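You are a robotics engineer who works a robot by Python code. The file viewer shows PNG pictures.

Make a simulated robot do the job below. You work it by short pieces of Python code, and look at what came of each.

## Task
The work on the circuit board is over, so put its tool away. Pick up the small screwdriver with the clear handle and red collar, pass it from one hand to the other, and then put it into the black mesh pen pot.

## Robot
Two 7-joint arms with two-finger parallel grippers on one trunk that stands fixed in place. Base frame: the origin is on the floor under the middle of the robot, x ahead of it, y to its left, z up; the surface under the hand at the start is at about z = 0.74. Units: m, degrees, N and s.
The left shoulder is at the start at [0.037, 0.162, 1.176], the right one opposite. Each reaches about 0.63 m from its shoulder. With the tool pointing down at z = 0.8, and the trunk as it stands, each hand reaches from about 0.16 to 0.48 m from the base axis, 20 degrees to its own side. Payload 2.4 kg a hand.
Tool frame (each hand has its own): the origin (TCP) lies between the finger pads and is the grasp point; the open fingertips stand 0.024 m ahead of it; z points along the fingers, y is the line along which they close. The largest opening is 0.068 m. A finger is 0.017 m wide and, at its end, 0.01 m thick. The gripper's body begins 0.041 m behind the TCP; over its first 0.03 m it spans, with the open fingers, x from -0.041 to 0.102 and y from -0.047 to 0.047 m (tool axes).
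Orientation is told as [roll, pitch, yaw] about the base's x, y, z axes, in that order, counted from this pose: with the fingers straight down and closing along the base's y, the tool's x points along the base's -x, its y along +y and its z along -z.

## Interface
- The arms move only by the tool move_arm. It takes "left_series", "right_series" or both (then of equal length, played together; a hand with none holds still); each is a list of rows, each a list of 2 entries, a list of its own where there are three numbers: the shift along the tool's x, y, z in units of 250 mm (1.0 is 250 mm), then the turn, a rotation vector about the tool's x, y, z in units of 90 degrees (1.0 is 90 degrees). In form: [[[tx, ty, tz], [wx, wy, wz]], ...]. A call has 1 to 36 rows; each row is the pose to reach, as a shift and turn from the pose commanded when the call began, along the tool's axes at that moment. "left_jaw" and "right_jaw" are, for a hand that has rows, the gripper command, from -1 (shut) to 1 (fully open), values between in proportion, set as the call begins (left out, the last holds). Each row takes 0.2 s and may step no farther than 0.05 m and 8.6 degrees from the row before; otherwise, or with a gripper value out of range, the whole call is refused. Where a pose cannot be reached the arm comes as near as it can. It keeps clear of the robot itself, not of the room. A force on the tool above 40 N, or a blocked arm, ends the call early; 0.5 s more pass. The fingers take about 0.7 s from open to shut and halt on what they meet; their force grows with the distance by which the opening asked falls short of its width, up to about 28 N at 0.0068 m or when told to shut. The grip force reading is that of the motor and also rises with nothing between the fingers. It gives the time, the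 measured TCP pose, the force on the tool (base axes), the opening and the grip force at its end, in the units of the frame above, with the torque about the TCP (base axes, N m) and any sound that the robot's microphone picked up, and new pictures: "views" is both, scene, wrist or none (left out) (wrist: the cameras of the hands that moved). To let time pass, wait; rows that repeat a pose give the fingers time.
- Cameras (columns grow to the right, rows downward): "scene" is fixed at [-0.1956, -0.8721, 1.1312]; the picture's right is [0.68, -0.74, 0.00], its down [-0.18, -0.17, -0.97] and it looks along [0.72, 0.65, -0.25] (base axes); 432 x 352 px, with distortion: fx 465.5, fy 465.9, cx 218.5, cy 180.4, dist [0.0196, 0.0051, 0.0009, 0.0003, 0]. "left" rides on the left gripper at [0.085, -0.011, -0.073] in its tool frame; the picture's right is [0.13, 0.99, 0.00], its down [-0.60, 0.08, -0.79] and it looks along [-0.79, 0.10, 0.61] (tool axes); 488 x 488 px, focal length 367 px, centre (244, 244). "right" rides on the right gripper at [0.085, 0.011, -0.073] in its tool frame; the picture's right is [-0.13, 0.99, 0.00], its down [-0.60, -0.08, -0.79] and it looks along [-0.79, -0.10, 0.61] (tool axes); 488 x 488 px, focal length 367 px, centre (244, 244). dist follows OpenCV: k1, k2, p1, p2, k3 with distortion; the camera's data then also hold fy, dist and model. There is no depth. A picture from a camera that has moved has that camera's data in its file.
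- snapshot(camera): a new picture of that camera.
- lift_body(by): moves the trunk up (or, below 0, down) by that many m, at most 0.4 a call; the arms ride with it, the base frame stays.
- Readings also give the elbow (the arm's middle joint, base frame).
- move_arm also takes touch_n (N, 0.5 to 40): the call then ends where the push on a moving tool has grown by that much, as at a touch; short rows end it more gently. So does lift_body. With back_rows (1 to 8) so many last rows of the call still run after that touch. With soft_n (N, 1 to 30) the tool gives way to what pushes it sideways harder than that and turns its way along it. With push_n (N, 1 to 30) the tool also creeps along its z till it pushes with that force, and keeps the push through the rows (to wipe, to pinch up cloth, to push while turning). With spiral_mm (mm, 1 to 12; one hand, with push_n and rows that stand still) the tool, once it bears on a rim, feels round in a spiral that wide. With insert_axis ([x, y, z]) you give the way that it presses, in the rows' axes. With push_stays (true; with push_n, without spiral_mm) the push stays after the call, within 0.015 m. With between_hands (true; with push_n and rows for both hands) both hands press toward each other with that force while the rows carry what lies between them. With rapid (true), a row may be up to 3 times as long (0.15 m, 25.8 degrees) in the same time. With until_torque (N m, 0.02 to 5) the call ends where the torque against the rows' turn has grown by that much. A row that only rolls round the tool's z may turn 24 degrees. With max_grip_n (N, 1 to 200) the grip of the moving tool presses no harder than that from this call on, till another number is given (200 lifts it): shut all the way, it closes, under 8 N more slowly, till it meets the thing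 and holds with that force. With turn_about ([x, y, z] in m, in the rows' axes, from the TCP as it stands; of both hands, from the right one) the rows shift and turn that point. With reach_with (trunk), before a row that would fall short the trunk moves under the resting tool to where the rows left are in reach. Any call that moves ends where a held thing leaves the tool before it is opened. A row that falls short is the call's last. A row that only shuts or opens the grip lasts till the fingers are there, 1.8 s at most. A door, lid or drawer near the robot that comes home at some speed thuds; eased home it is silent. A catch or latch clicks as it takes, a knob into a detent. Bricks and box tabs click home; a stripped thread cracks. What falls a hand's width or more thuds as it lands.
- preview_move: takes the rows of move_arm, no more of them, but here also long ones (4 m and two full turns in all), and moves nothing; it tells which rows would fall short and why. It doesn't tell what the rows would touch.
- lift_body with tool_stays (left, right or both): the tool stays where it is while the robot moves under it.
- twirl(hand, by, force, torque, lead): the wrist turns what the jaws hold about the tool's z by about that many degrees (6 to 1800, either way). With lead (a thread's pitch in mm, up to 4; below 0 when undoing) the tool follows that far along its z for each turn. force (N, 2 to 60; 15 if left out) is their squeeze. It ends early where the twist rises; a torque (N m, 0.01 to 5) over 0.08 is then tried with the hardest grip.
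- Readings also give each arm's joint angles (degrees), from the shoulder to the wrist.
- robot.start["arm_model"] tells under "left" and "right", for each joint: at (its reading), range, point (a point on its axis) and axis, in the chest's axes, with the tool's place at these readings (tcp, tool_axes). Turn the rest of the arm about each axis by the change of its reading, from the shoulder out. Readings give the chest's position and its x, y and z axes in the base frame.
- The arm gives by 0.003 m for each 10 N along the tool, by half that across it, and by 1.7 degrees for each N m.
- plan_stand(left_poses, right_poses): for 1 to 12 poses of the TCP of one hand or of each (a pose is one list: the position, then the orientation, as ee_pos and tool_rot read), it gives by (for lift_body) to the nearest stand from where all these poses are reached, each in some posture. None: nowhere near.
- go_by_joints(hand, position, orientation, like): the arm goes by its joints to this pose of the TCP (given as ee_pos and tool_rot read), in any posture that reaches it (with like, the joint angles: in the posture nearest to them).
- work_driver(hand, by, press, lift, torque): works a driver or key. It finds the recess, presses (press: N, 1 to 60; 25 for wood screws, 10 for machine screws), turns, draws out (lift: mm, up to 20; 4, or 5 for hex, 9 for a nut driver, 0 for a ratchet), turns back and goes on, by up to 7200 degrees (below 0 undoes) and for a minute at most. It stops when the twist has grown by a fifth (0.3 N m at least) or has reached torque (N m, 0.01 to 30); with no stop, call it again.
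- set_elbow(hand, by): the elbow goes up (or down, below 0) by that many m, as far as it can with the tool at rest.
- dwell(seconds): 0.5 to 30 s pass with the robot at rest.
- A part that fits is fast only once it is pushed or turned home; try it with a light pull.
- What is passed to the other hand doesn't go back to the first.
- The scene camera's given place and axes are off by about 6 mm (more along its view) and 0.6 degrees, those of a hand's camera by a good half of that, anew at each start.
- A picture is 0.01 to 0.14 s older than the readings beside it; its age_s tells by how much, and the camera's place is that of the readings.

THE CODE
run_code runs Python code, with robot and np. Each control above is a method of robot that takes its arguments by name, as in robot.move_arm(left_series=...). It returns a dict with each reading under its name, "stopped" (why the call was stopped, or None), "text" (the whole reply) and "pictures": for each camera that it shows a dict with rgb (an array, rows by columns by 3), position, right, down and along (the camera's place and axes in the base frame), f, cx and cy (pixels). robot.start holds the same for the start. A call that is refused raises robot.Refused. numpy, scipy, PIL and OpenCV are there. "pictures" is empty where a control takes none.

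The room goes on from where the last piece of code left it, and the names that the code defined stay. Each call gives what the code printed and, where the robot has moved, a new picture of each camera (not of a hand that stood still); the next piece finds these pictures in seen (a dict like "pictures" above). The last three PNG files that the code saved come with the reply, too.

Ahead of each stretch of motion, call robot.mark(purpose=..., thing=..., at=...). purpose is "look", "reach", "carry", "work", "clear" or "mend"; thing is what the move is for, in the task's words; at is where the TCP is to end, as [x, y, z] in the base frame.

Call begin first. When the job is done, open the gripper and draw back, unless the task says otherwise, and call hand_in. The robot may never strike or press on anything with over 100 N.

Request:
begin()

```text
The code runs in /workdir/runs/start0.
clock: 0.0
left_ee_pos: [0.2737, -0.0527, 1.1395]
left_tool_rot: [-0.1, 0.1, 0.1]
left_force: [0.0, 0.1, 0.3]
left_moment: [0.01, -0.02, 0.01]
left_finger_gap: 0.068
left_finger_force: 0.0
left_joint angles: [99.1, 1.2, -63.8, 98.8, 99.6, -115.2, 100.9]
left_elbow: [0.2759, 0.1448, 1.2098]
right_ee_pos: [0.2465, -0.3385, 1.1182]
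right_tool_rot: [0.1, 0.0, 0.0]
right_force: [-0.6, 0.4, 0.6]
right_moment: [-0.02, -0.03, -0.01]
right_finger_gap: 0.0684
right_finger_force: 0.0
right_joint angles: [29.5, 115.6, -16.4, 115.9, 115.7, -89.4, 16.5]
right_elbow: [0.0188, -0.3809, 1.2741]
trunk travel left (down, up): [-0.39, 0.46]
chest position: [0.0263, 0.0032, 1.1782]
chest axes: [[0.9971, 0.0002, -0.0764], [-0.0004, 1.0, -0.0026], [0.0764, 0.0027, 0.9971]]
at 0 s; pictures: scene, right, left
```

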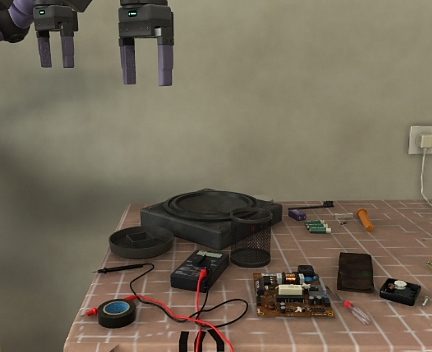

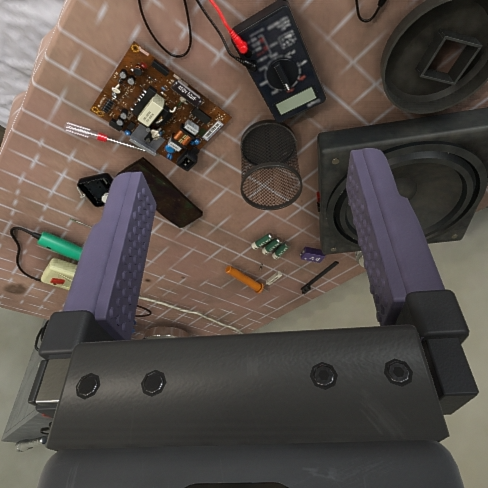

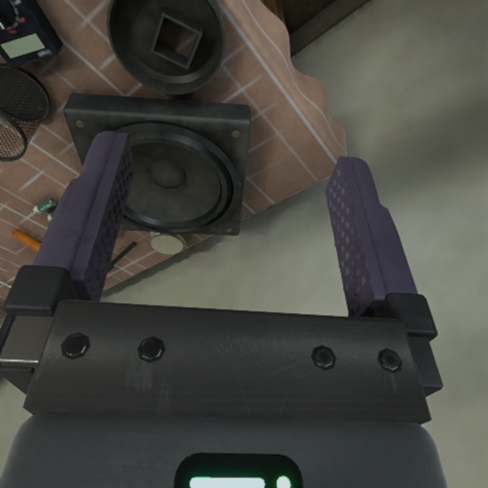

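```python
from PIL import Image
import cv2
print(robot.start.keys())
P=robot.start['pictures']
for k,v in P.items():
    print(k,{a:b for a,b in v.items() if a!='rgb'})
print(robot.start['arm_model'])
def crop(p,box,s,name):
    im=Image.fromarray(np.asarray(p['rgb']).astype(np.uint8)).crop(box)
    im=im.resize((im.width*s,im.height*s),Image.BICUBIC); im.save(name)
crop(P['scene'],(200,180,432,352),5,'a.png')
crop(P['right'],(40,60,320,260),4,'b.png')
crop(P['right'],(50,100,170,180),9,'c.png')
```

```text
dict_keys(['stopped', 'text', 'clock', 'left_ee_pos', 'left_tool_rot', 'left_force', 'left_moment', 'left_finger_gap', 'left_finger_force', 'left_joint angles', 'left_elbow', 'right_ee_pos', 'right_tool_rot', 'right_force', 'right_moment', 'right_finger_gap', 'right_finger_force', 'right_joint angles', 'right_elbow', 'trunk travel left (down, up)', 'chest position', 'chest axes', 'pictures', 'arm_model'])
scene {'position': array([-0.1956, -0.8721,  1.1312]), 'right': array([ 0.675 , -0.7378,  0.    ]), 'down': array([-0.1814, -0.166 , -0.9693]), 'along': array([ 0.7152,  0.6543, -0.2459]), 'f': 465.5, 'cx': 218.5, 'cy': 180.4, 'fy': 465.9, 'dist': array([0.0196, 0.0051, 0.0009, 0.0003, 0.    ]), 'model': 'radial', 'age_s': 0.025}
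right {'position': array([ 0.1616, -0.3269,  1.1909]), 'right': array([0.1285, 0.9917, 0.0023]), 'down': array([ 0.6054, -0.0803,  0.7918]), 'along': array([ 0.7855, -0.1004, -0.6107]), 'f': 366.7, 'cx': 244.0, 'cy': 244.0, 'age_s': 0.05}
left {'position': array([ 0.1869, -0.0641,  1.2125]), 'right': array([-0.1288,  0.9917,  0.0013]), 'down': array([0.6052, 0.0775, 0.7923]), 'along': array([ 0.7856,  0.1029, -0.6101]), 'f': 366.7, 'cx': 244.0, 'cy': 244.0, 'age_s': 0.047}
{'left': {'at': [99.14, 1.19, -63.79, 98.82, 99.62, -115.22, 100.93], 'range': [[-66.0, 170.0], [-23.0, 147.0], [-147.0, 147.0], [2.0, 144.0], [-164.0, 164.0], [-115.0, 115.0], [-172.0, 172.0]], 'point': [[0.0096, 0.098, -0.0004], [0.0096, 0.1592, -0.0003], [0.0804, 0.1606, 0.0118], [0.2439, 0.1405, 0.0512], [0.2547, 0.0745, 0.086], [0.2238, -0.0592, 0.1468], [0.2284, -0.0589, 0.092]], 'axis': [[0.0002, -1.0, -0.0026], [-0.1675, -0.0026, 0.9859], [-0.9856, -0.0205, -0.1676], [0.1595, -0.4393, -0.8841], [0.2059, 0.8906, -0.4054], [-0.9786, 0.1892, -0.0815], [-0.0841, -0.0054, 0.9964]], 'slides': [False, False, False, False, False, False, False], 'tcp': [0.2377, -0.0583, -0.0186], 'tool_axes': [[-0.9965, -0.0005, -0.0841], [-0.0009, 1.0, 0.0054], [0.0841, 0.0054, -0.9964]]}, 'right': {'at': [29.5, 115.61, -16.38, 115.87, 115.7, -89.35, 16.5], 'range': [[-66.0, 170.0], [-23.0, 147.0], [-147.0, 147.0], [2.0, 144.0], [-164.0, 164.0], [-115.0, 115.0], [-172.0, 172.0]], 'point': [[0.0097, -0.1042, -0.001], [0.0097, -0.1653, -0.0011], [-0.0058, -0.2301, 0.0256], [-0.0169, -0.3845, 0.0947], [0.0565, -0.3871, 0.1114], [0.2001, -0.3445, 0.1221], [0.2047, -0.3441, 0.0673]], 'axis': [[0.0002, -1.0, -0.0026], [-0.8659, 0.0011, -0.5001], [-0.216, -0.9028, 0.372], [-0.1885, 0.4123, 0.8913], [0.9563, 0.2837, 0.071], [0.2832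, -0.9589, 0.017], [0.0837, 0.007, -0.9965]], 'slides': [False, False, False, False, False, False, False], 'tcp': [0.214, -0.3433, -0.0434], 'tool_axes': [[-0.9965, 0.0004, -0.0837], [-0.0002, 1.0, 0.007], [0.0837, 0.007, -0.9965]]}}
at 0 s; pictures: a.png, b.png, c.png
```

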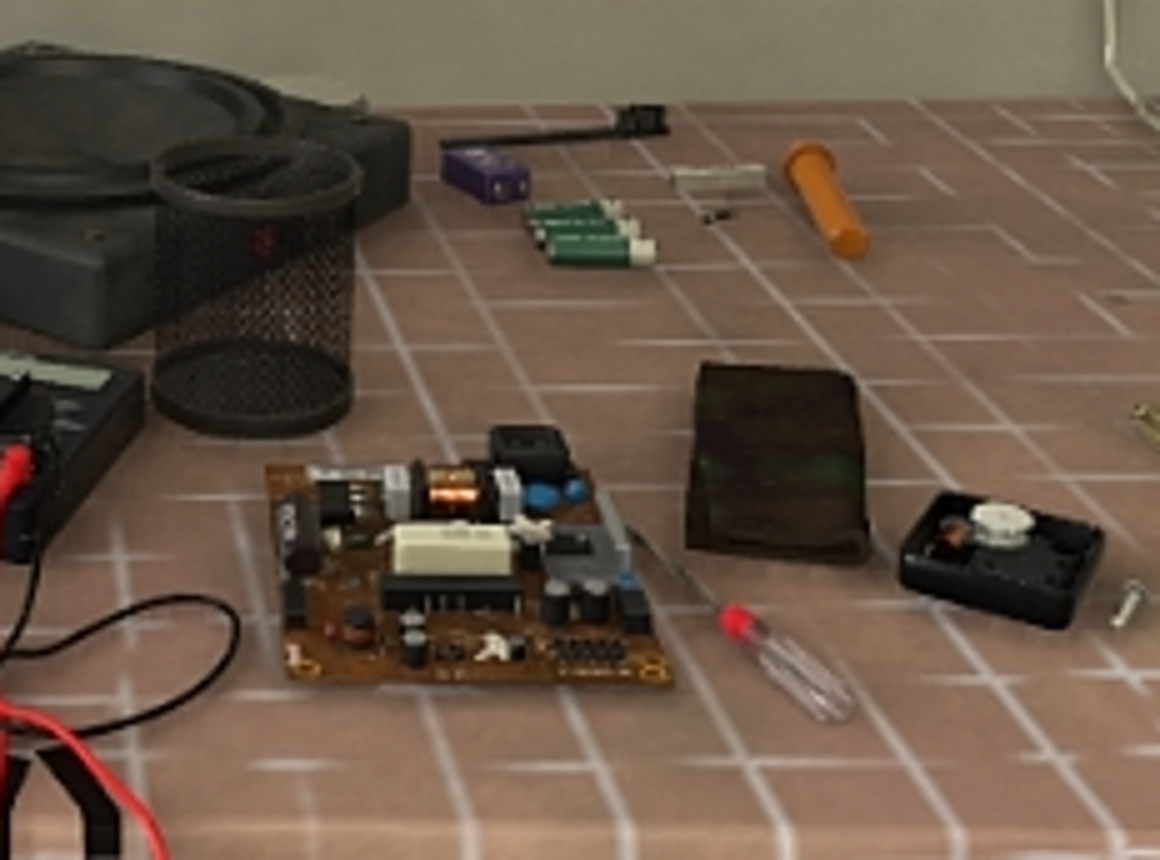

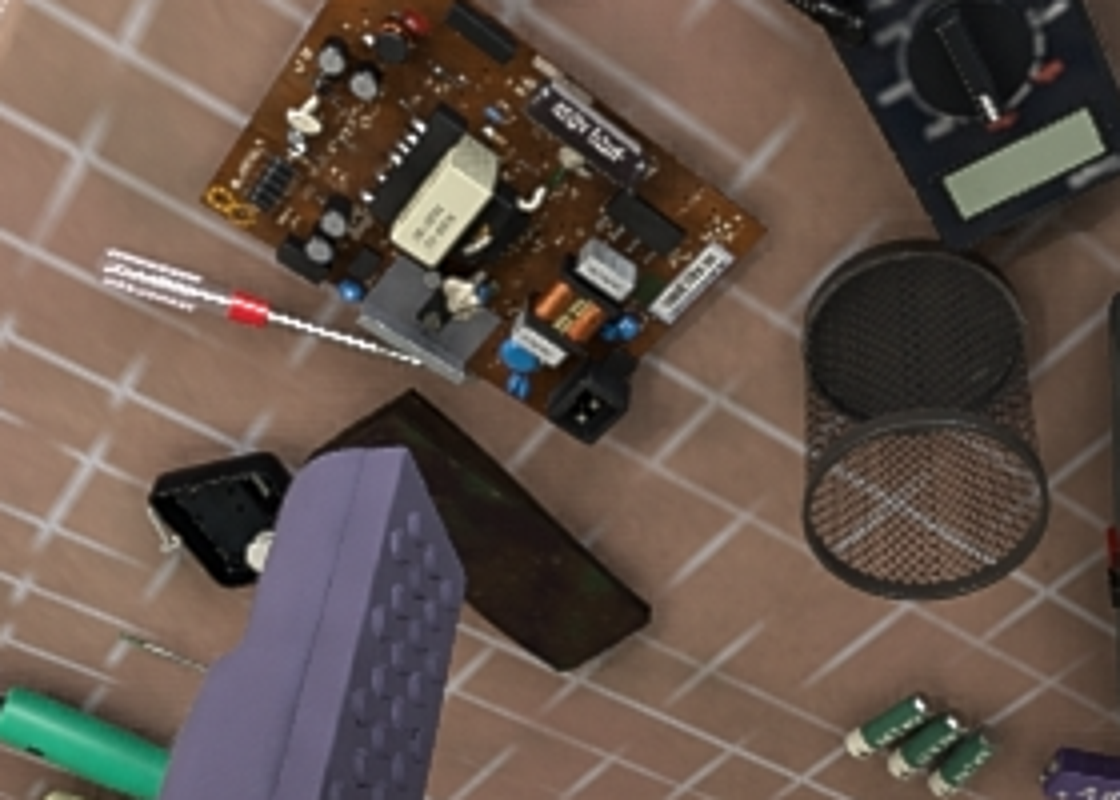

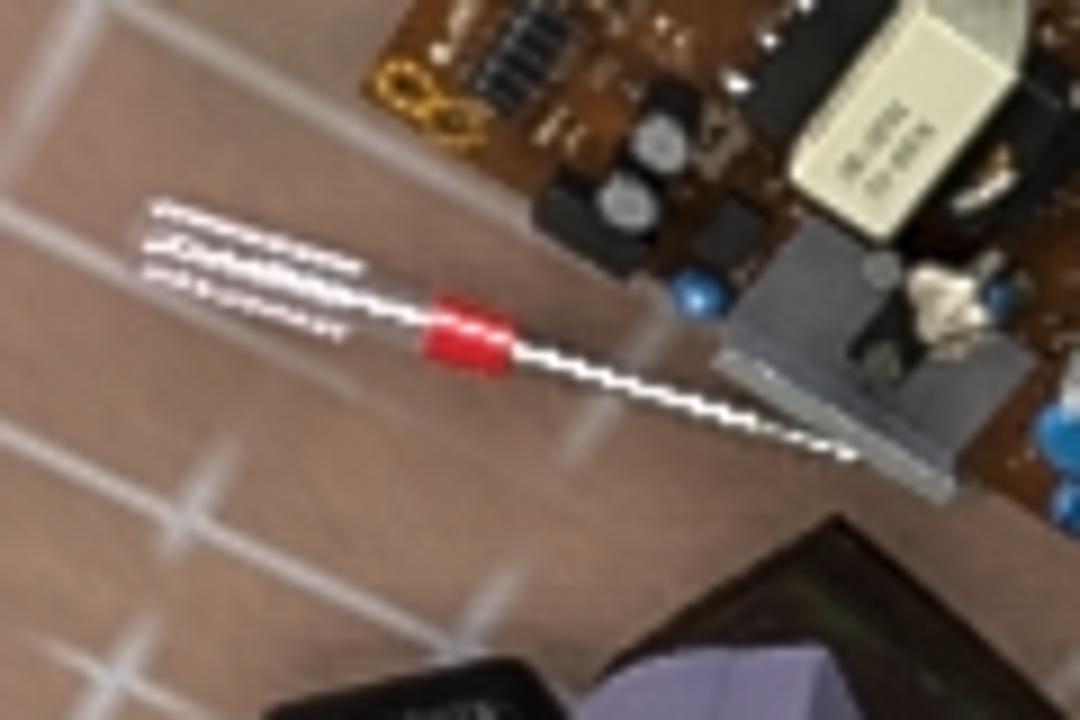

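```python
np.set_printoptions(precision=4,suppress=True)
def ray(p,u,v):
    f=p['f']; fy=p.get('fy',f)
    if 'dist' in p:
        K=np.array([[f,0,p['cx']],[0,fy,p['cy']],[0,0,1]])
        x,y=cv2.undistortPoints(np.array([[[u,v]]],float),K,np.array(p['dist']))[0,0]
    else:
        x,y=(u-p['cx'])/f,(v-p['cy'])/fy
    d=x*np.array(p['right'])+y*np.array(p['down'])+np.array(p['along'])
    return np.array(p['position']),d/np.linalg.norm(d)
def onz(p,u,v,z):
    o,d=ray(p,u,v); return o+d*(z-o[2])/d[2]
def tri(*obs):
    A=np.zeros((3,3));b=np.zeros(3);rs=[]
    for p,u,v in obs:
        o,d=ray(p,u,v);M=np.eye(3)-np.outer(d,d);A+=M;b+=M@o;rs.append((M,o))
    X=np.linalg.solve(A,b)
    return X,[round(float(np.linalg.norm(M@(X-o))),4) for M,o in rs]
def proj(p,X):
    d=np.array(X)-p['position'];z=d@p['along'];x=d@p['right']/z;y=d@p['down']/z
    if 'dist' in p:
        k1,k2,p1,p2,k3=p['dist'];r2=x*x+y*y;k=1+k1*r2+k2*r2*r2
        x,y=x*k+2*p1*x*y+p2*(r2+2*x*x),y*k+p1*(r2+2*y*y)+2*p2*x*y
    return np.array([p['cx']+p['f']*x,p['cy']+p.get('fy',p['f'])*y])
S,Rr,L=P['scene'],P['right'],P['left']
def s(x,y): return (S,200+x/5-.5,180+y/5-.5)
def rb(x,y): return (Rr,40+x/4-.5,60+y/4-.5)
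def rc(x,y): return (Rr,50+x/9-.5,100+y/9-.5)
for n,o in dict(collar=(s(737,621),rc(468,336)),butt=(s(838,706),rc(140,240)),tip=(s(632,530),rc(858,456)),
  boardc=(s(675,686),rb(203,200)),boardc2=(s(266,467),rb(768,230)),potrim=(s(256,177),rb(926,505)),potbot=(s(252,390),rb(915,335)),
  wallet=(s(686,547),rb(412,391)),blue=(s(625,581),rb(350,291)),blue2=(s(541,495),rb(518,355))).items():
    print(n,tri(*o),onz(*o[1],0.748),onz(*o[0],0.748))
for pt in [(806,500),(1047,505),(926,412),(926,598)]: print(onz(*rb(*pt),0.84))
crop(P['scene'],(0,0,432,352),3,'a.png')
crop(P['right'],(0,0,488,340),3,'b.png')
crop(P['scene'],(315,275,385,335),14,'c.png')
```

```text
collar (array([ 0.4493, -0.5651,  0.7539]), [0.0018, 0.0018]) [ 0.4551 -0.5698  0.748 ] [ 0.4562 -0.5604  0.748 ]
butt (array([ 0.4285, -0.6094,  0.7506]), [0.0017, 0.0017]) [ 0.4317 -0.6125  0.748 ] [ 0.4299 -0.6076  0.748 ]
tip (array([ 0.4772, -0.511 ,  0.757 ]), [0.0019, 0.0019]) [ 0.4858 -0.5163  0.748 ] [ 0.4898 -0.5027  0.748 ]
boardc (array([ 0.4104, -0.5648,  0.7473]), [0.0018, 0.0018]) [ 0.4118 -0.5659  0.748 ] [ 0.4064 -0.5654  0.748 ]
boardc2 (array([ 0.4431, -0.3782,  0.7501]), [0.0031, 0.0031]) [ 0.4476 -0.3801  0.748 ] [ 0.4419 -0.3759  0.748 ]
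potrim (array([ 0.49  , -0.3328,  0.8421]), [0.0021, 0.0021]) [ 0.5819 -0.3357  0.748 ] [ 0.7073 -0.1591  0.748 ]
potbot (array([ 0.4914, -0.3323,  0.7518]), [0.0027, 0.0027]) [ 0.4973 -0.3337  0.748 ] [ 0.4939 -0.3275  0.748 ]
wallet (array([ 0.4956, -0.5226,  0.7479]), [0.0023, 0.0023]) [ 0.4981 -0.5243  0.748 ] [ 0.4912 -0.523   0.748 ]
blue (array([ 0.4461, -0.5261,  0.7551]), [0.0017, 0.0017]) [ 0.4525 -0.5307  0.748 ] [ 0.4552 -0.5198  0.748 ]
blue2 (array([ 0.4772, -0.4747,  0.7582]), [0.0022, 0.0022]) [ 0.4871 -0.4797  0.748 ] [ 0.4917 -0.4643  0.748 ]
[ 0.4874 -0.3722  0.84  ]
[ 0.4998 -0.2949  0.84  ]
[ 0.4562 -0.3312  0.84  ]
[ 0.5386 -0.337   0.84  ]
at 0 s; pictures: a.png, b.png, c.png
```

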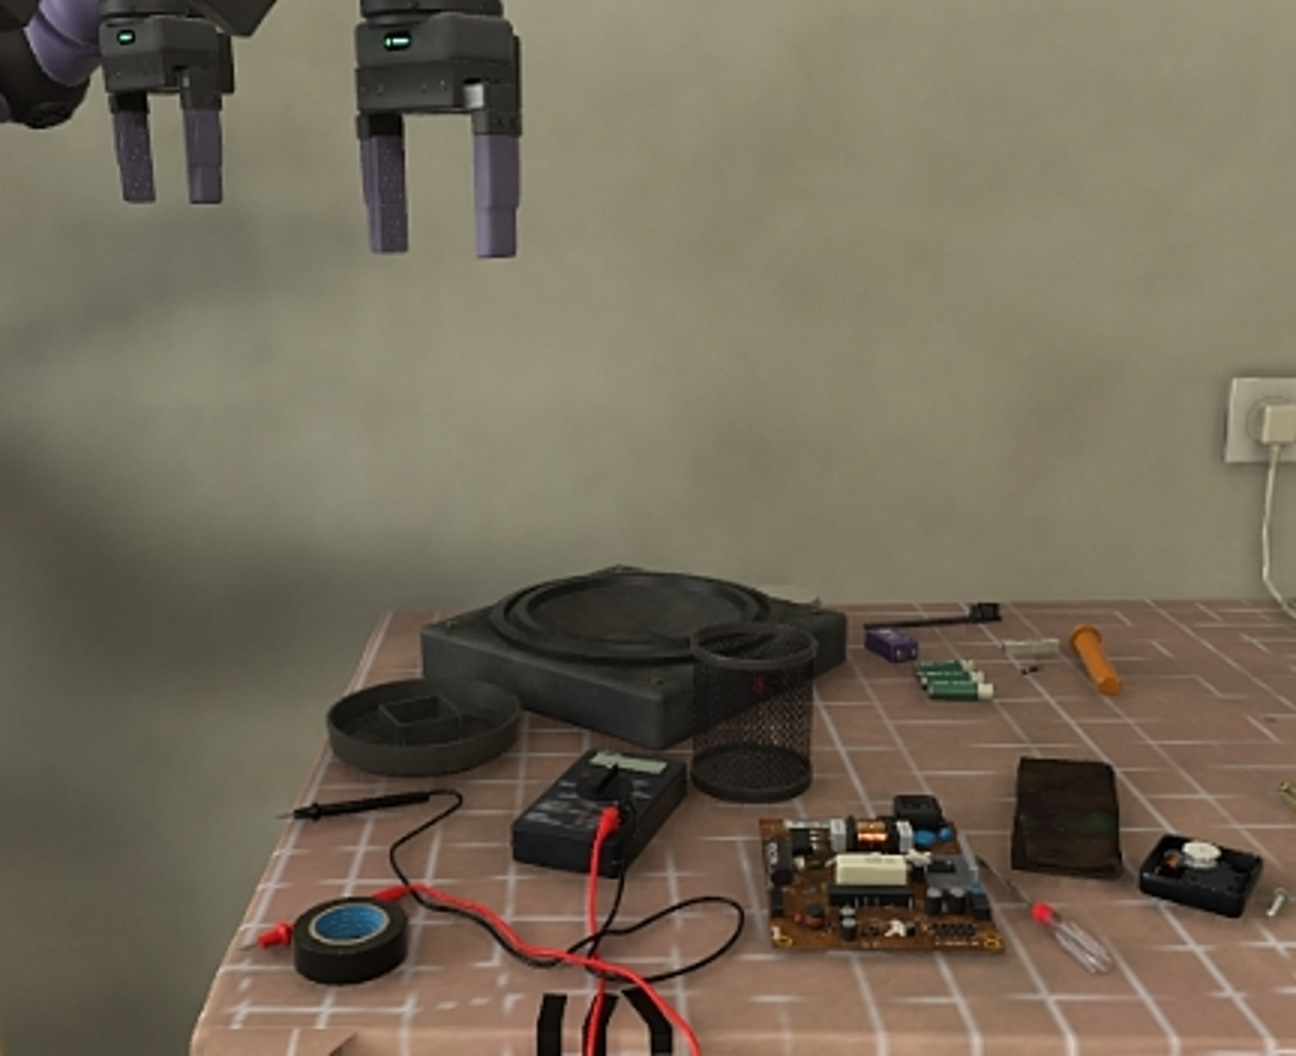

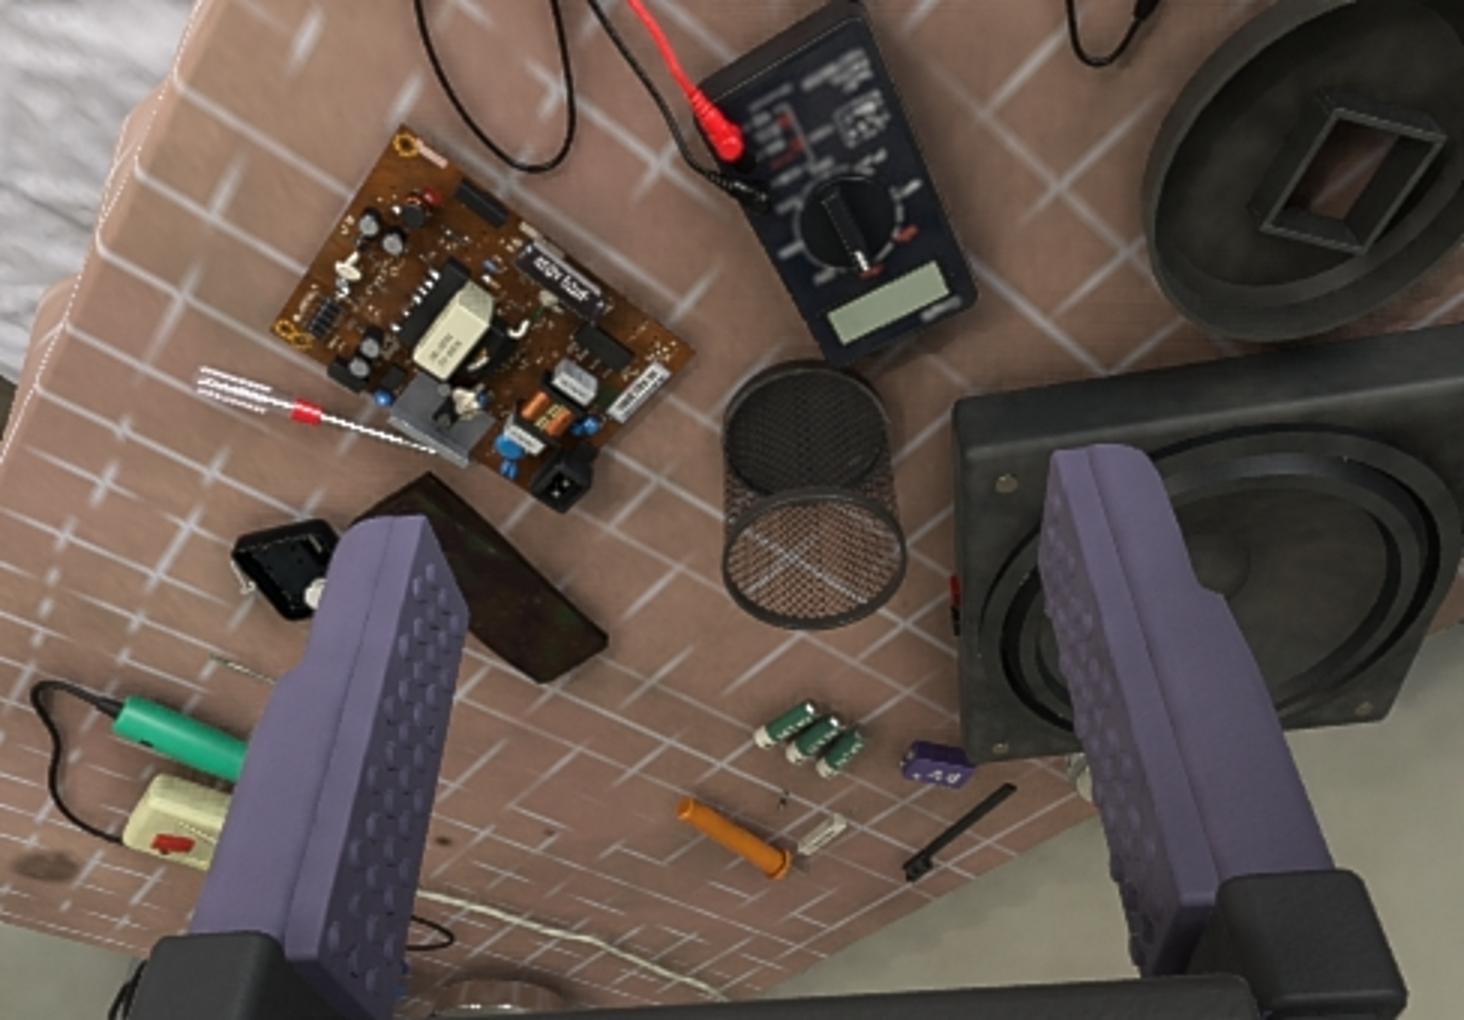

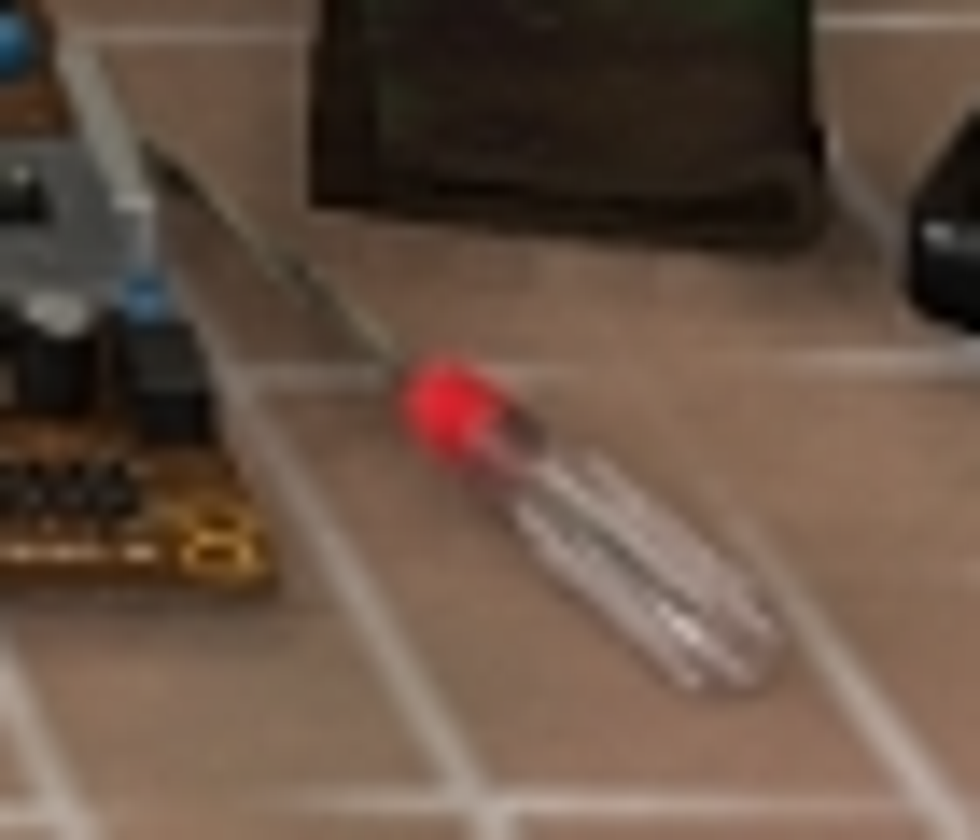

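```python
from scipy.spatial.transform import Rotation as Ro, Slerp
R0=np.diag([-1.,1,-1])
def Rof(rpy): return Ro.from_euler('xyz',rpy,degrees=True).as_matrix()@R0
def rpy(R): return Ro.from_matrix(R@R0.T).as_euler('xyz',degrees=True)
def unit(v): v=np.array(v,float); return v/np.linalg.norm(v)
def pose(p,R): return [float(a) for a in list(p)+list(rpy(R))]
for yaw in (62,-118):
  for roll,pitch in ((0,0),(0,-20),(0,20),(20,0),(-20,0)):
    r=robot.plan_stand(right_poses=[[0.449,-0.569,0.768,roll,pitch,yaw]])
    print('R',yaw,roll,pitch,r['text'])
for pitch in (-20,-30,-45,-60,-75,-90):
    r=robot.plan_stand(left_poses=[[0.485,-0.325,0.865,0,pitch,-52]])
    print('L',pitch,Rof([0,pitch,-52])[:,2],r['text'])
print(r)
```

```text
R 62 0 0 by: None
R 62 0 -20 by: None
R 62 0 20 by: None
R 62 20 0 by: None
R 62 -20 0 by: None
R -118 0 0 by: None
R -118 0 -20 by: None
R -118 0 20 by: None
R -118 20 0 by: None
R -118 -20 0 by: None
L -20 [ 0.2106 -0.2695 -0.9397] by: None
L -30 [ 0.3078 -0.394  -0.866 ] by: None
L -45 [ 0.4353 -0.5572 -0.7071] by: None
L -60 [ 0.5332 -0.6824 -0.5   ] by: None
L -75 [ 0.5947 -0.7612 -0.2588] by: None
L -90 [ 0.6157 -0.788  -0.    ] by: None
{'stopped': None, 'text': 'by: None', 'by': None, 'pictures': {}}
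at 0 s; pictures: scene
```

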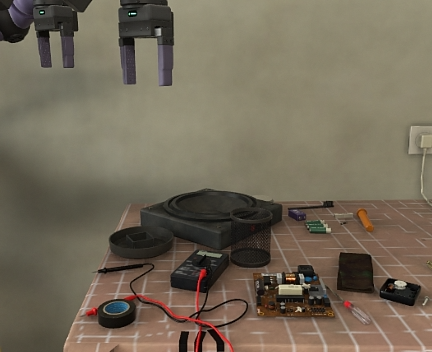

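```python
import time
t=time.time()
def ps(hand,p,o):
    return robot.plan_stand(**{hand+'_poses':[[float(a) for a in list(p)+list(o)]]})['by']
sh=np.array([0.037,-0.162]);tg=np.array([0.449,-0.569]);d=unit(tg-sh)
for pitch in (0,-30,-45,-60,-75):
    print(pitch,[(k,ps('right',list(sh+d*k)+[0.768],[0,pitch,-45])) for k in (0.3,0.4,0.45,0.5,0.54,0.58)])
print(time.time()-t)
sh=np.array([0.037,0.162]);tg=np.array([0.49,-0.333]);d=unit(tg-sh)
for pitch in (-45,-60,-75,-90):
    print(pitch,[(k,ps('left',list(sh+d*k)+[0.87],[0,pitch,-50])) for k in (0.4,0.45,0.5,0.55,0.6,0.63,0.67)])
```

```text
0 [(0.3, -0.1), (0.4, -0.3), (0.45, -0.3), (0.5, None), (0.54, None), (0.58, None)]
-30 [(0.3, 0.0), (0.4, -0.1), (0.45, -0.2), (0.5, -0.3), (0.54, -0.3), (0.58, None)]
-45 [(0.3, 0.0), (0.4, -0.1), (0.45, -0.2), (0.5, -0.2), (0.54, -0.3), (0.58, -0.3)]
-60 [(0.3, 0.0), (0.4, -0.1), (0.45, -0.1), (0.5, -0.2), (0.54, -0.3), (0.58, -0.3)]
-75 [(0.3, -0.1), (0.4, -0.1), (0.45, -0.2), (0.5, -0.2), (0.54, -0.3), (0.58, -0.3)]
1.1911766529083252
-45 [(0.4, 0.0), (0.45, -0.1), (0.5, -0.2), (0.55, -0.2), (0.6, None), (0.63, None), (0.67, None)]
-60 [(0.4, 0.0), (0.45, -0.1), (0.5, -0.1), (0.55, -0.3), (0.6, -0.3), (0.63, None), (0.67, None)]
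-75 [(0.4, 0.0), (0.45, -0.1), (0.5, -0.1), (0.55, -0.3), (0.6, -0.3), (0.63, None), (0.67, None)]
-90 [(0.4, -0.1), (0.45, -0.1), (0.5, -0.2), (0.55, -0.3), (0.6, -0.3), (0.63, None), (0.67, None)]
at 0 s; pictures: scene
```

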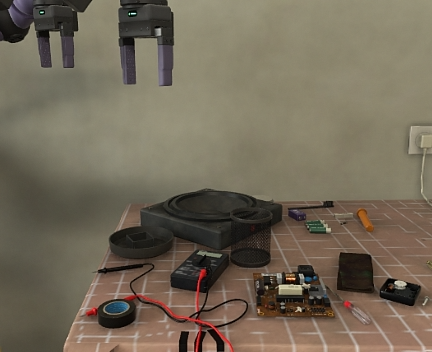

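```python
def maxreach(hand,f,o,lo,hi,n=8):
    b=ps(hand,f(lo),o)
    if b is None: return None,None
    for i in range(n):
        m=(lo+hi)/2; r=ps(hand,f(m),o)
        if r is None: hi=m
        else: lo=m;b=r
    return round(lo,4),b
for z in (1.48,1.28,1.176,1.076,0.976,0.876,0.82,0.776,0.7):
    print(z,maxreach('left',lambda k:[k,0.162,z],[0,-90,0],0.55,0.9))
pot=np.array([0.49,-0.333])
for z in (0.87,0.9):
  for yaw in (-50,-60,-70):
    d=np.array([np.cos(np.radians(-58)),np.sin(np.radians(-58))])
    print(z,yaw,[(pitch,maxreach('left',lambda k:list(pot+d*k)+[z],[0,pitch,yaw],-0.15,0.0,7)) for pitch in (-60,-75,-90)])
```

```text
1.48 (0.6266, 0.3)
1.28 (0.6334, 0.1)
1.176 (0.643, -0.1)
1.076 (0.6607, -0.2)
0.976 (0.6826, -0.3)
0.876 (0.6949, -0.3)
0.82 (0.6922, -0.3)
0.776 (0.684, -0.3)
0.7 (0.6607, -0.3)
0.87 -50 [(-60, (-0.0668, -0.3)), (-75, (-0.048, -0.3)), (-90, (-0.041, -0.3))]
0.87 -60 [(-60, (-0.0645, -0.3)), (-75, (-0.0422, -0.3)), (-90, (-0.0352, -0.3))]
0.87 -70 [(-60, (-0.0738, -0.3)), (-75, (-0.0516, -0.3)), (-90, (-0.0445, -0.3))]
0.9 -50 [(-60, (-0.0703, -0.2)), (-75, (-0.0492, -0.3)), (-90, (-0.0422, -0.3))]
0.9 -60 [(-60, (-0.0715, -0.3)), (-75, (-0.0469, -0.3)), (-90, (-0.0363, -0.3))]
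0.9 -70 [(-60, (-0.0809, -0.3)), (-75, (-0.0562, -0.3)), (-90, (-0.0457, -0.3))]
at 0 s; pictures: scene
```

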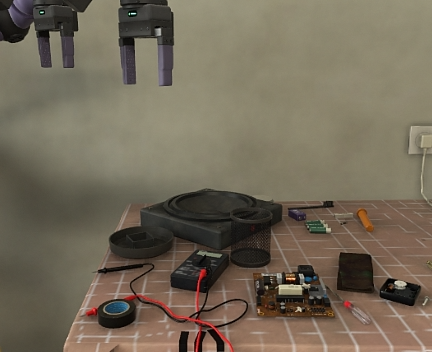

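```python
from scipy.optimize import least_squares, minimize
AM=robot.start['arm_model']
def fk(h,q,cp=None,cR=None):
    m=AM[h];R=np.eye(3);t=np.zeros(3);pts=[]
    for i in range(7):
        p=np.array(m['point'][i]);a=unit(m['axis'][i])
        pts.append(R@p+t)
        Ri=Ro.from_rotvec(a*np.radians(q[i]-m['at'][i])).as_matrix()
        t=t+R@(p-Ri@p);R=R@Ri
    tcp=R@np.array(m['tcp'])+t;T=R@np.array(m['tool_axes']).T;pts=np.array(pts)
    if cp is not None: return cR@tcp+cp,cR@T,pts@cR.T+cp
    return tcp,T,pts
st=robot.start
cp0=np.array(st['chest position']);cR0=np.array(st['chest axes']).T
for h in ('left','right'):
    print(fk(h,st[h+'_joint angles'],cp0,cR0),st[h+'_ee_pos'])
for e in (2,10,20,30,40,60):
    t_,T_,p_=fk('right',[0,0,0,e,0,0,0]);print(e,t_,np.linalg.norm(p_[5]-p_[1]),np.linalg.norm(t_-p_[1]))
print(fk('right',[0,0,0,0,0,0,0]));print(fk('left',[0,0,0,0,0,0,0]))
for z in (1.176,1.076,0.976,0.876,0.776,0.7):
    print(z,maxreach('right',lambda k:[0.08,-k,z],[0,-90,-90],0.55,0.9,9))
crop(P['scene'],(20,0,200,100),7,'a.png')
crop(P['left'],(0,100,488,340),3,'b.png')
```

```text
(array([ 0.262 , -0.0551,  1.1415]), array([[-1.    , -0.001 ,  0.0071],
       [-0.0011,  1.    ,  0.0025],
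       [-0.0071,  0.0026, -1.    ]]), array([[ 0.0358,  0.1012,  1.1768],
       [ 0.0358,  0.1624,  1.1768],
       [ 0.1073,  0.1639,  1.1834],
       [ 0.2734,  0.1439,  1.2101],
       [ 0.2869,  0.078 ,  1.2441],
       [ 0.2609, -0.0555,  1.3074],
       [ 0.2613, -0.0554,  1.2525]])) [0.2737, -0.0527, 1.1395]
(array([ 0.2363, -0.3401,  1.1193]), array([[-1.    , -0.0005,  0.006 ],
       [-0.0004,  1.    ,  0.0042],
       [-0.006 ,  0.0043, -1.    ]]), array([[ 0.0359, -0.101 ,  1.1767],
       [ 0.036 , -0.1621,  1.1768],
       [ 0.0226, -0.2268,  1.2048],
       [ 0.0169, -0.3811,  1.2749],
       [ 0.0913, -0.3836,  1.2859],
       [ 0.2353, -0.3409,  1.2854],
       [ 0.2356, -0.3406,  1.2304]])) [0.2465, -0.3385, 1.1182]
2 [ 0.0288 -0.1636 -0.6278] 0.4609132830159764 0.6269807764221396
10 [ 0.0829 -0.1636 -0.6253] 0.46288081567565414 0.6284676804703352
20 [ 0.1491 -0.1636 -0.6117] 0.4621738989888842 0.6262572772548557
30 [ 0.2119 -0.1637 -0.5867] 0.4579551365209192 0.6195459147399625
40 [ 0.2695 -0.1637 -0.5513] 0.4502567919583883 0.6083934259492827
60 [ 0.3619 -0.164  -0.4533] 0.4246831212444677 0.573207290632301
(array([ 0.0153, -0.1636, -0.6272]), array([[-1.    , -0.0004,  0.0087],
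       [-0.0004,  1.    ,  0.0026],
       [-0.0087,  0.0026, -1.    ]]), array([[ 0.0097, -0.1042, -0.001 ],
       [ 0.0097, -0.1653, -0.0011],
       [ 0.0104, -0.1651, -0.0729],
       [ 0.038 , -0.1647, -0.2401],
       [ 0.0125, -0.1645, -0.311 ],
       [ 0.0139, -0.1641, -0.4612],
       [ 0.0144, -0.1639, -0.5161]]))
(array([ 0.0149,  0.1607, -0.6261]), array([[-1.    , -0.0003,  0.0088],
       [-0.0003,  1.    ,  0.0026],
       [-0.0088,  0.0027, -0.9999]]), array([[ 0.0096,  0.098 , -0.0004],
       [ 0.0095,  0.1592, -0.0002],
       [ 0.0102,  0.1593, -0.0721],
       [ 0.0379,  0.1597, -0.2392],
       [ 0.0122,  0.1599, -0.3101],
       [ 0.0135,  0.1603, -0.4602],
       [ 0.014 ,  0.1604, -0.5152]]))
1.176 (0.7653, 0.0)
1.076 (0.7667, -0.1)
0.976 (0.7674, -0.2)
0.876 (0.7674, -0.3)
0.776 (0.7571, -0.3)
0.7 (0.7325, -0.3)
at 0 s; pictures: scene, a.png, b.png
```

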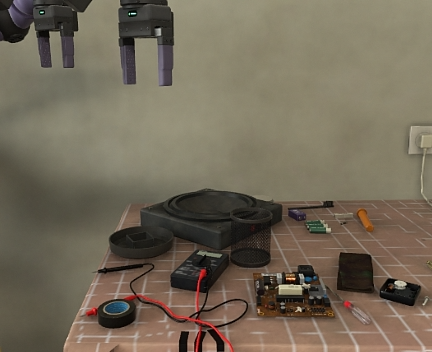

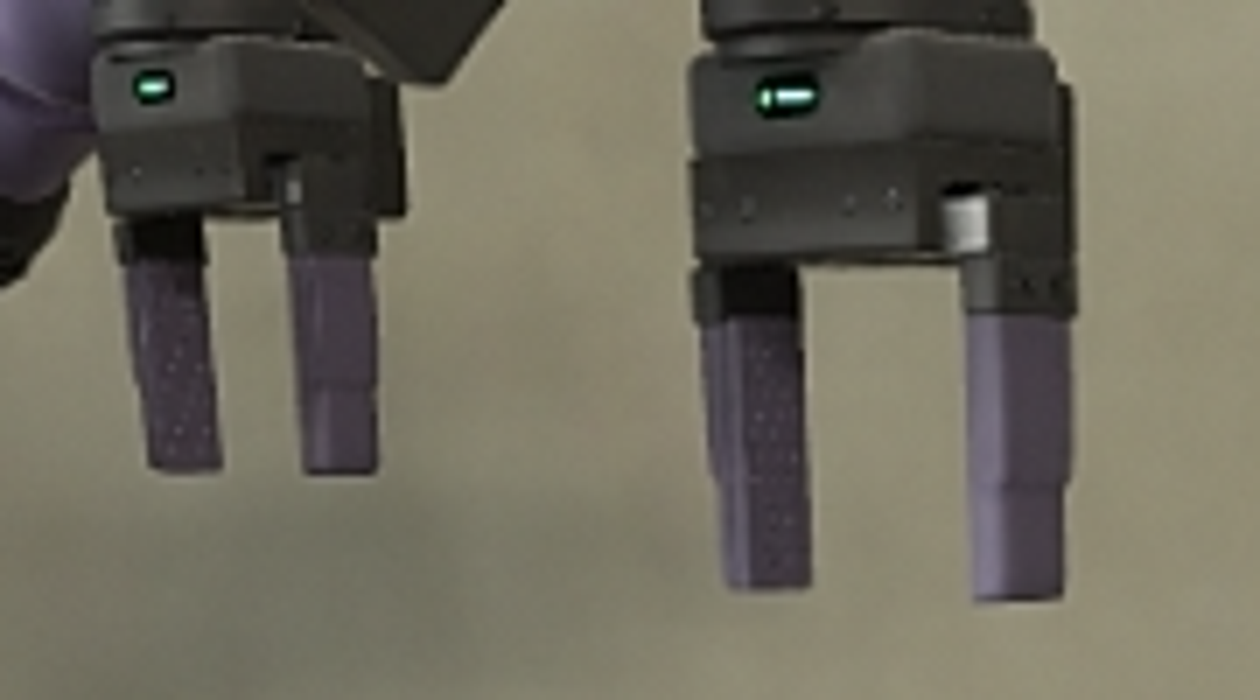

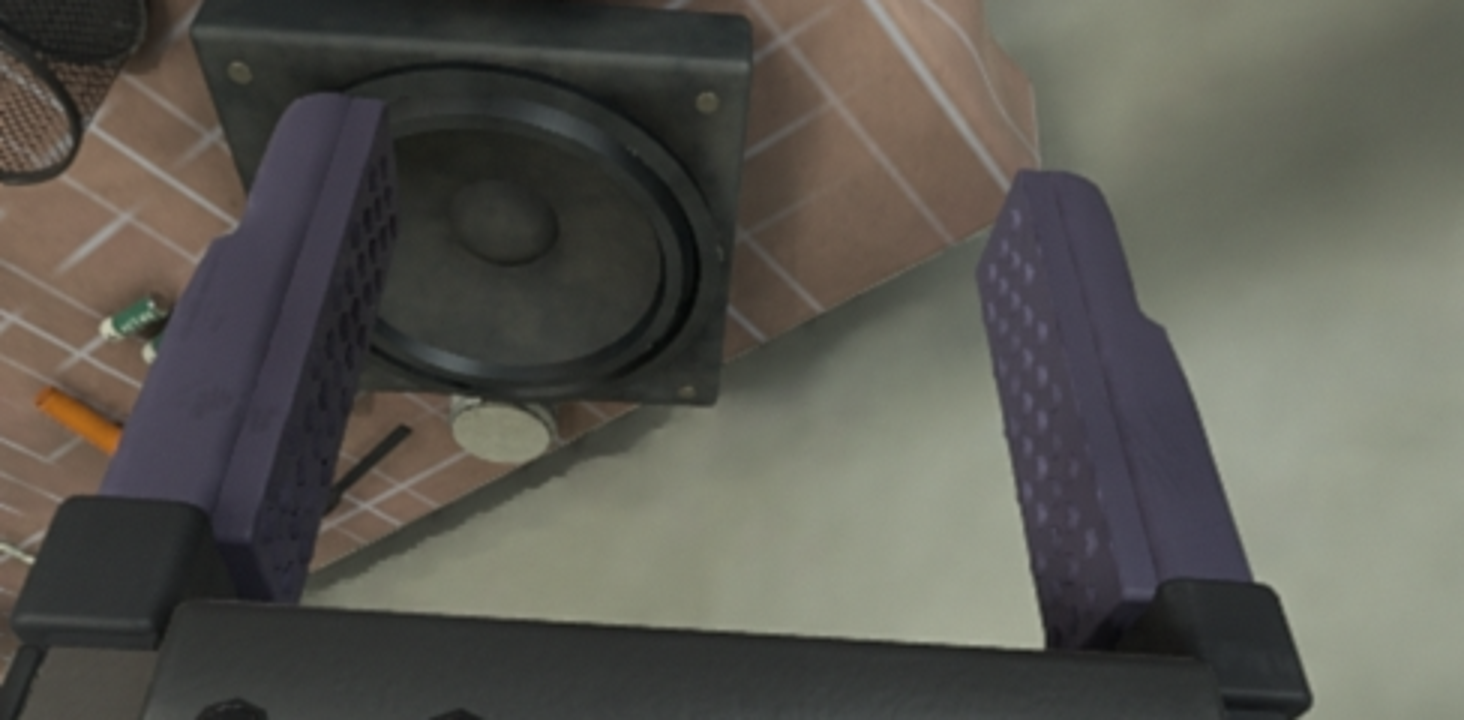

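```python
cur={h:(np.array(st[h+'_ee_pos']),Rof(st[h+'_tool_rot'])) for h in ('left','right')}
def row(h,p,R):
    p0,Rc=cur[h]
    return [[float(a) for a in Rc.T@(np.array(p)-p0)/0.25],[float(a) for a in Ro.from_matrix(Rc.T@R).as_rotvec(degrees=True)/90]]
d=unit([1,-1,0])
for k in (0.59,0.605,0.615,0.625,0.635,0.65):
    r=robot.preview_move(right_series=[row('right',np.array([0.037,-0.162,1.176])+d*k,Rof([0,-90,-45]))])
    print(k,r['text'])
print(r)
```

```text
0.59 every row is in reach
0.605 every row is in reach
0.615 every row is in reach
0.625 every row is in reach
0.635 right hand would fall short: row 1 (row 1: joint 1 at its end (1 is at the shoulder); short by 0.009 m and 2.0 degrees; no clear posture reaches the last pose from here; with reach_with the robot looks for a place from which the rows are in reach)
0.65 right hand would fall short: row 1 (row 1: joint 1 at its end (1 is at the shoulder); short by 0.027 m and 7.0 degrees; no clear posture reaches the last pose from here; with reach_with the robot looks for a place from which the rows are in reach)
{'stopped': None, 'text': 'right hand would fall short: row 1 (row 1: joint 1 at its end (1 is at the shoulder); short by 0.027 m and 7.0 degrees; no clear posture reaches the last pose from here; with reach_with the robot looks for a place from which the rows are in reach)', 'right hand would fall short': 'row 1 (row 1: joint 1 at its end (1 is at the shoulder); short by 0.027 m and 7.0 degrees; no clear posture reaches the last pose from here; with reach_with the robot looks for a place from which the rows are in reach)', 'pictures': {}}
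at 0 s; pictures: scene
```

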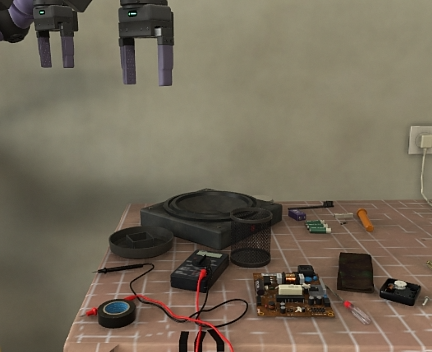

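```python
def s3(x,y): return (S,x/3-.5,y/3-.5)
def r3(x,y): return (Rr,x/3-.5,y/3-.5)
def sc(x,y): return (S,315+x/14-.5,275+y/14-.5)
print('table',[onz(*s3(*p),0.744) for p in [(388,612),(300,810),(200,1030),(1290,1030)]])
for n,o in dict(hs1=(sc(135,203),rc(724,356)),hs2=(sc(75,50),rc(950,490)),trafo1=(s(510,540),rb(432,266)),sock=(s(528,440),rb(590,405)),
  plug=(s3(611,815),r3(729,146)),lcd=(s3(629,762),r3(887,302)),spk=(s3(657,681),r3(1006,483)),dish=(s3(425,708),r3(1365,185)),
  cap1=(s(413,632),rb(331,60)),cap2=(s(593,588),rb(319,249)),bc3=(s(288,680),r3(402,126)),wal2=(s(702,364),rb(650,608))).items():
    print(n,tri(*o))
def ortho(p,x0,x1,y0,y1,z,res,name):
    xs=np.arange(x1,x0,-res);ys=np.arange(y1,y0,-res)
    X,Y=np.meshgrid(xs,ys,indexing='ij');Pp=np.stack([X,Y,np.full_like(X,z)],-1)
    uv=proj(p,Pp).astype(np.float32)
    im=cv2.remap(np.asarray(p['rgb']).astype(np.uint8),uv[0],uv[1],cv2.INTER_CUBIC)
    stp=0.05 if x1-x0>0.3 else 0.02
    for x in np.arange(np.ceil(x0/stp)*stp,x1,stp):
        r_=int(round((x1-x)/res));cv2.line(im,(0,r_),(25,r_),(0,255,0),1);cv2.putText(im,'%.2f'%x,(0,r_-2),0,0.45,(255,255,0))
        for y in np.arange(np.ceil(y0/stp)*stp,y1,stp): cv2.circle(im,(int(round((y1-y)/res)),r_),2,(0,255,0),-1)
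    for y in np.arange(np.ceil(y0/stp)*stp,y1,stp):
        c_=int(round((y1-y)/res));cv2.line(im,(c_,0),(c_,25),(0,255,0),1);cv2.putText(im,'%.2f'%y,(c_+2,12),0,0.45,(255,255,0))
    Image.fromarray(im).save(name)
ortho(Rr,0.37,0.56,-0.66,-0.44,0.751,0.0002,'a.png')
ortho(Rr,0.2,0.7,-0.7,-0.05,0.745,0.0006,'b.png')
im=np.array(Image.fromarray(S['rgb']).crop((20,0,200,100)).resize((1260,700),Image.BICUBIC))
for h in cur:
    p,R=cur[h]
    for pts,c in (([(-.041,-.047,-.041),(-.041,.047,-.041),(.025,.047,-.041),(.025,-.047,-.041)],(0,255,0)),
                ([(-.0085,.034,.024),(-.0085,.044,.024),(.0085,.044,.024),(.0085,.034,.024)],(255,0,0)),
                ([(-.0085,-.034,.024),(-.0085,-.044,.024),(.0085,-.044,.024),(.0085,-.034,.024)],(255,0,0))):
        uv=np.array([(proj(S,p+R@np.array(a))+.5-[20,0])*7 for a in pts]).astype(np.int32)
        cv2.polylines(im,[uv],True,c,1)
Image.fromarray(im).save('c.png')
```

```text
table [array([0.5637, 0.1662, 0.744 ]), array([ 0.2614, -0.1433,  0.744 ]), array([ 0.0922, -0.3152,  0.744 ]), array([ 0.4416, -0.6954,  0.744 ])]
hs1 (array([ 0.4512, -0.5221,  0.764 ]), [0.0018, 0.0018])
hs2 (array([ 0.4809, -0.496 ,  0.7642]), [0.0013, 0.0013])
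trafo1 (array([ 0.4334, -0.4904,  0.7632]), [0.0031, 0.0031])
sock (array([ 0.4994, -0.4538,  0.7644]), [0.0008, 0.0008])
plug (array([ 0.3416, -0.3492,  0.7798]), [0.0039, 0.0039])
lcd (array([ 0.4145, -0.2937,  0.7737]), [0.0035, 0.0035])
spk (array([ 0.4969, -0.2434,  0.7953]), [0.0042, 0.0042])
dish (array([ 0.3928, -0.1116,  0.7689]), [0.0033, 0.0033])
cap1 (array([ 0.3638, -0.4985,  0.7598]), [0.0021, 0.0021])
cap2 (array([ 0.4243, -0.5269,  0.7616]), [0.002, 0.002])
bc3 (array([ 0.3329, -0.4747,  0.7475]), [0.0034, 0.0034])
wal2 (array([ 0.6191, -0.4591,  0.7574]), [0.0008, 0.0008])
at 0 s; pictures: a.png, b.png, c.png
```

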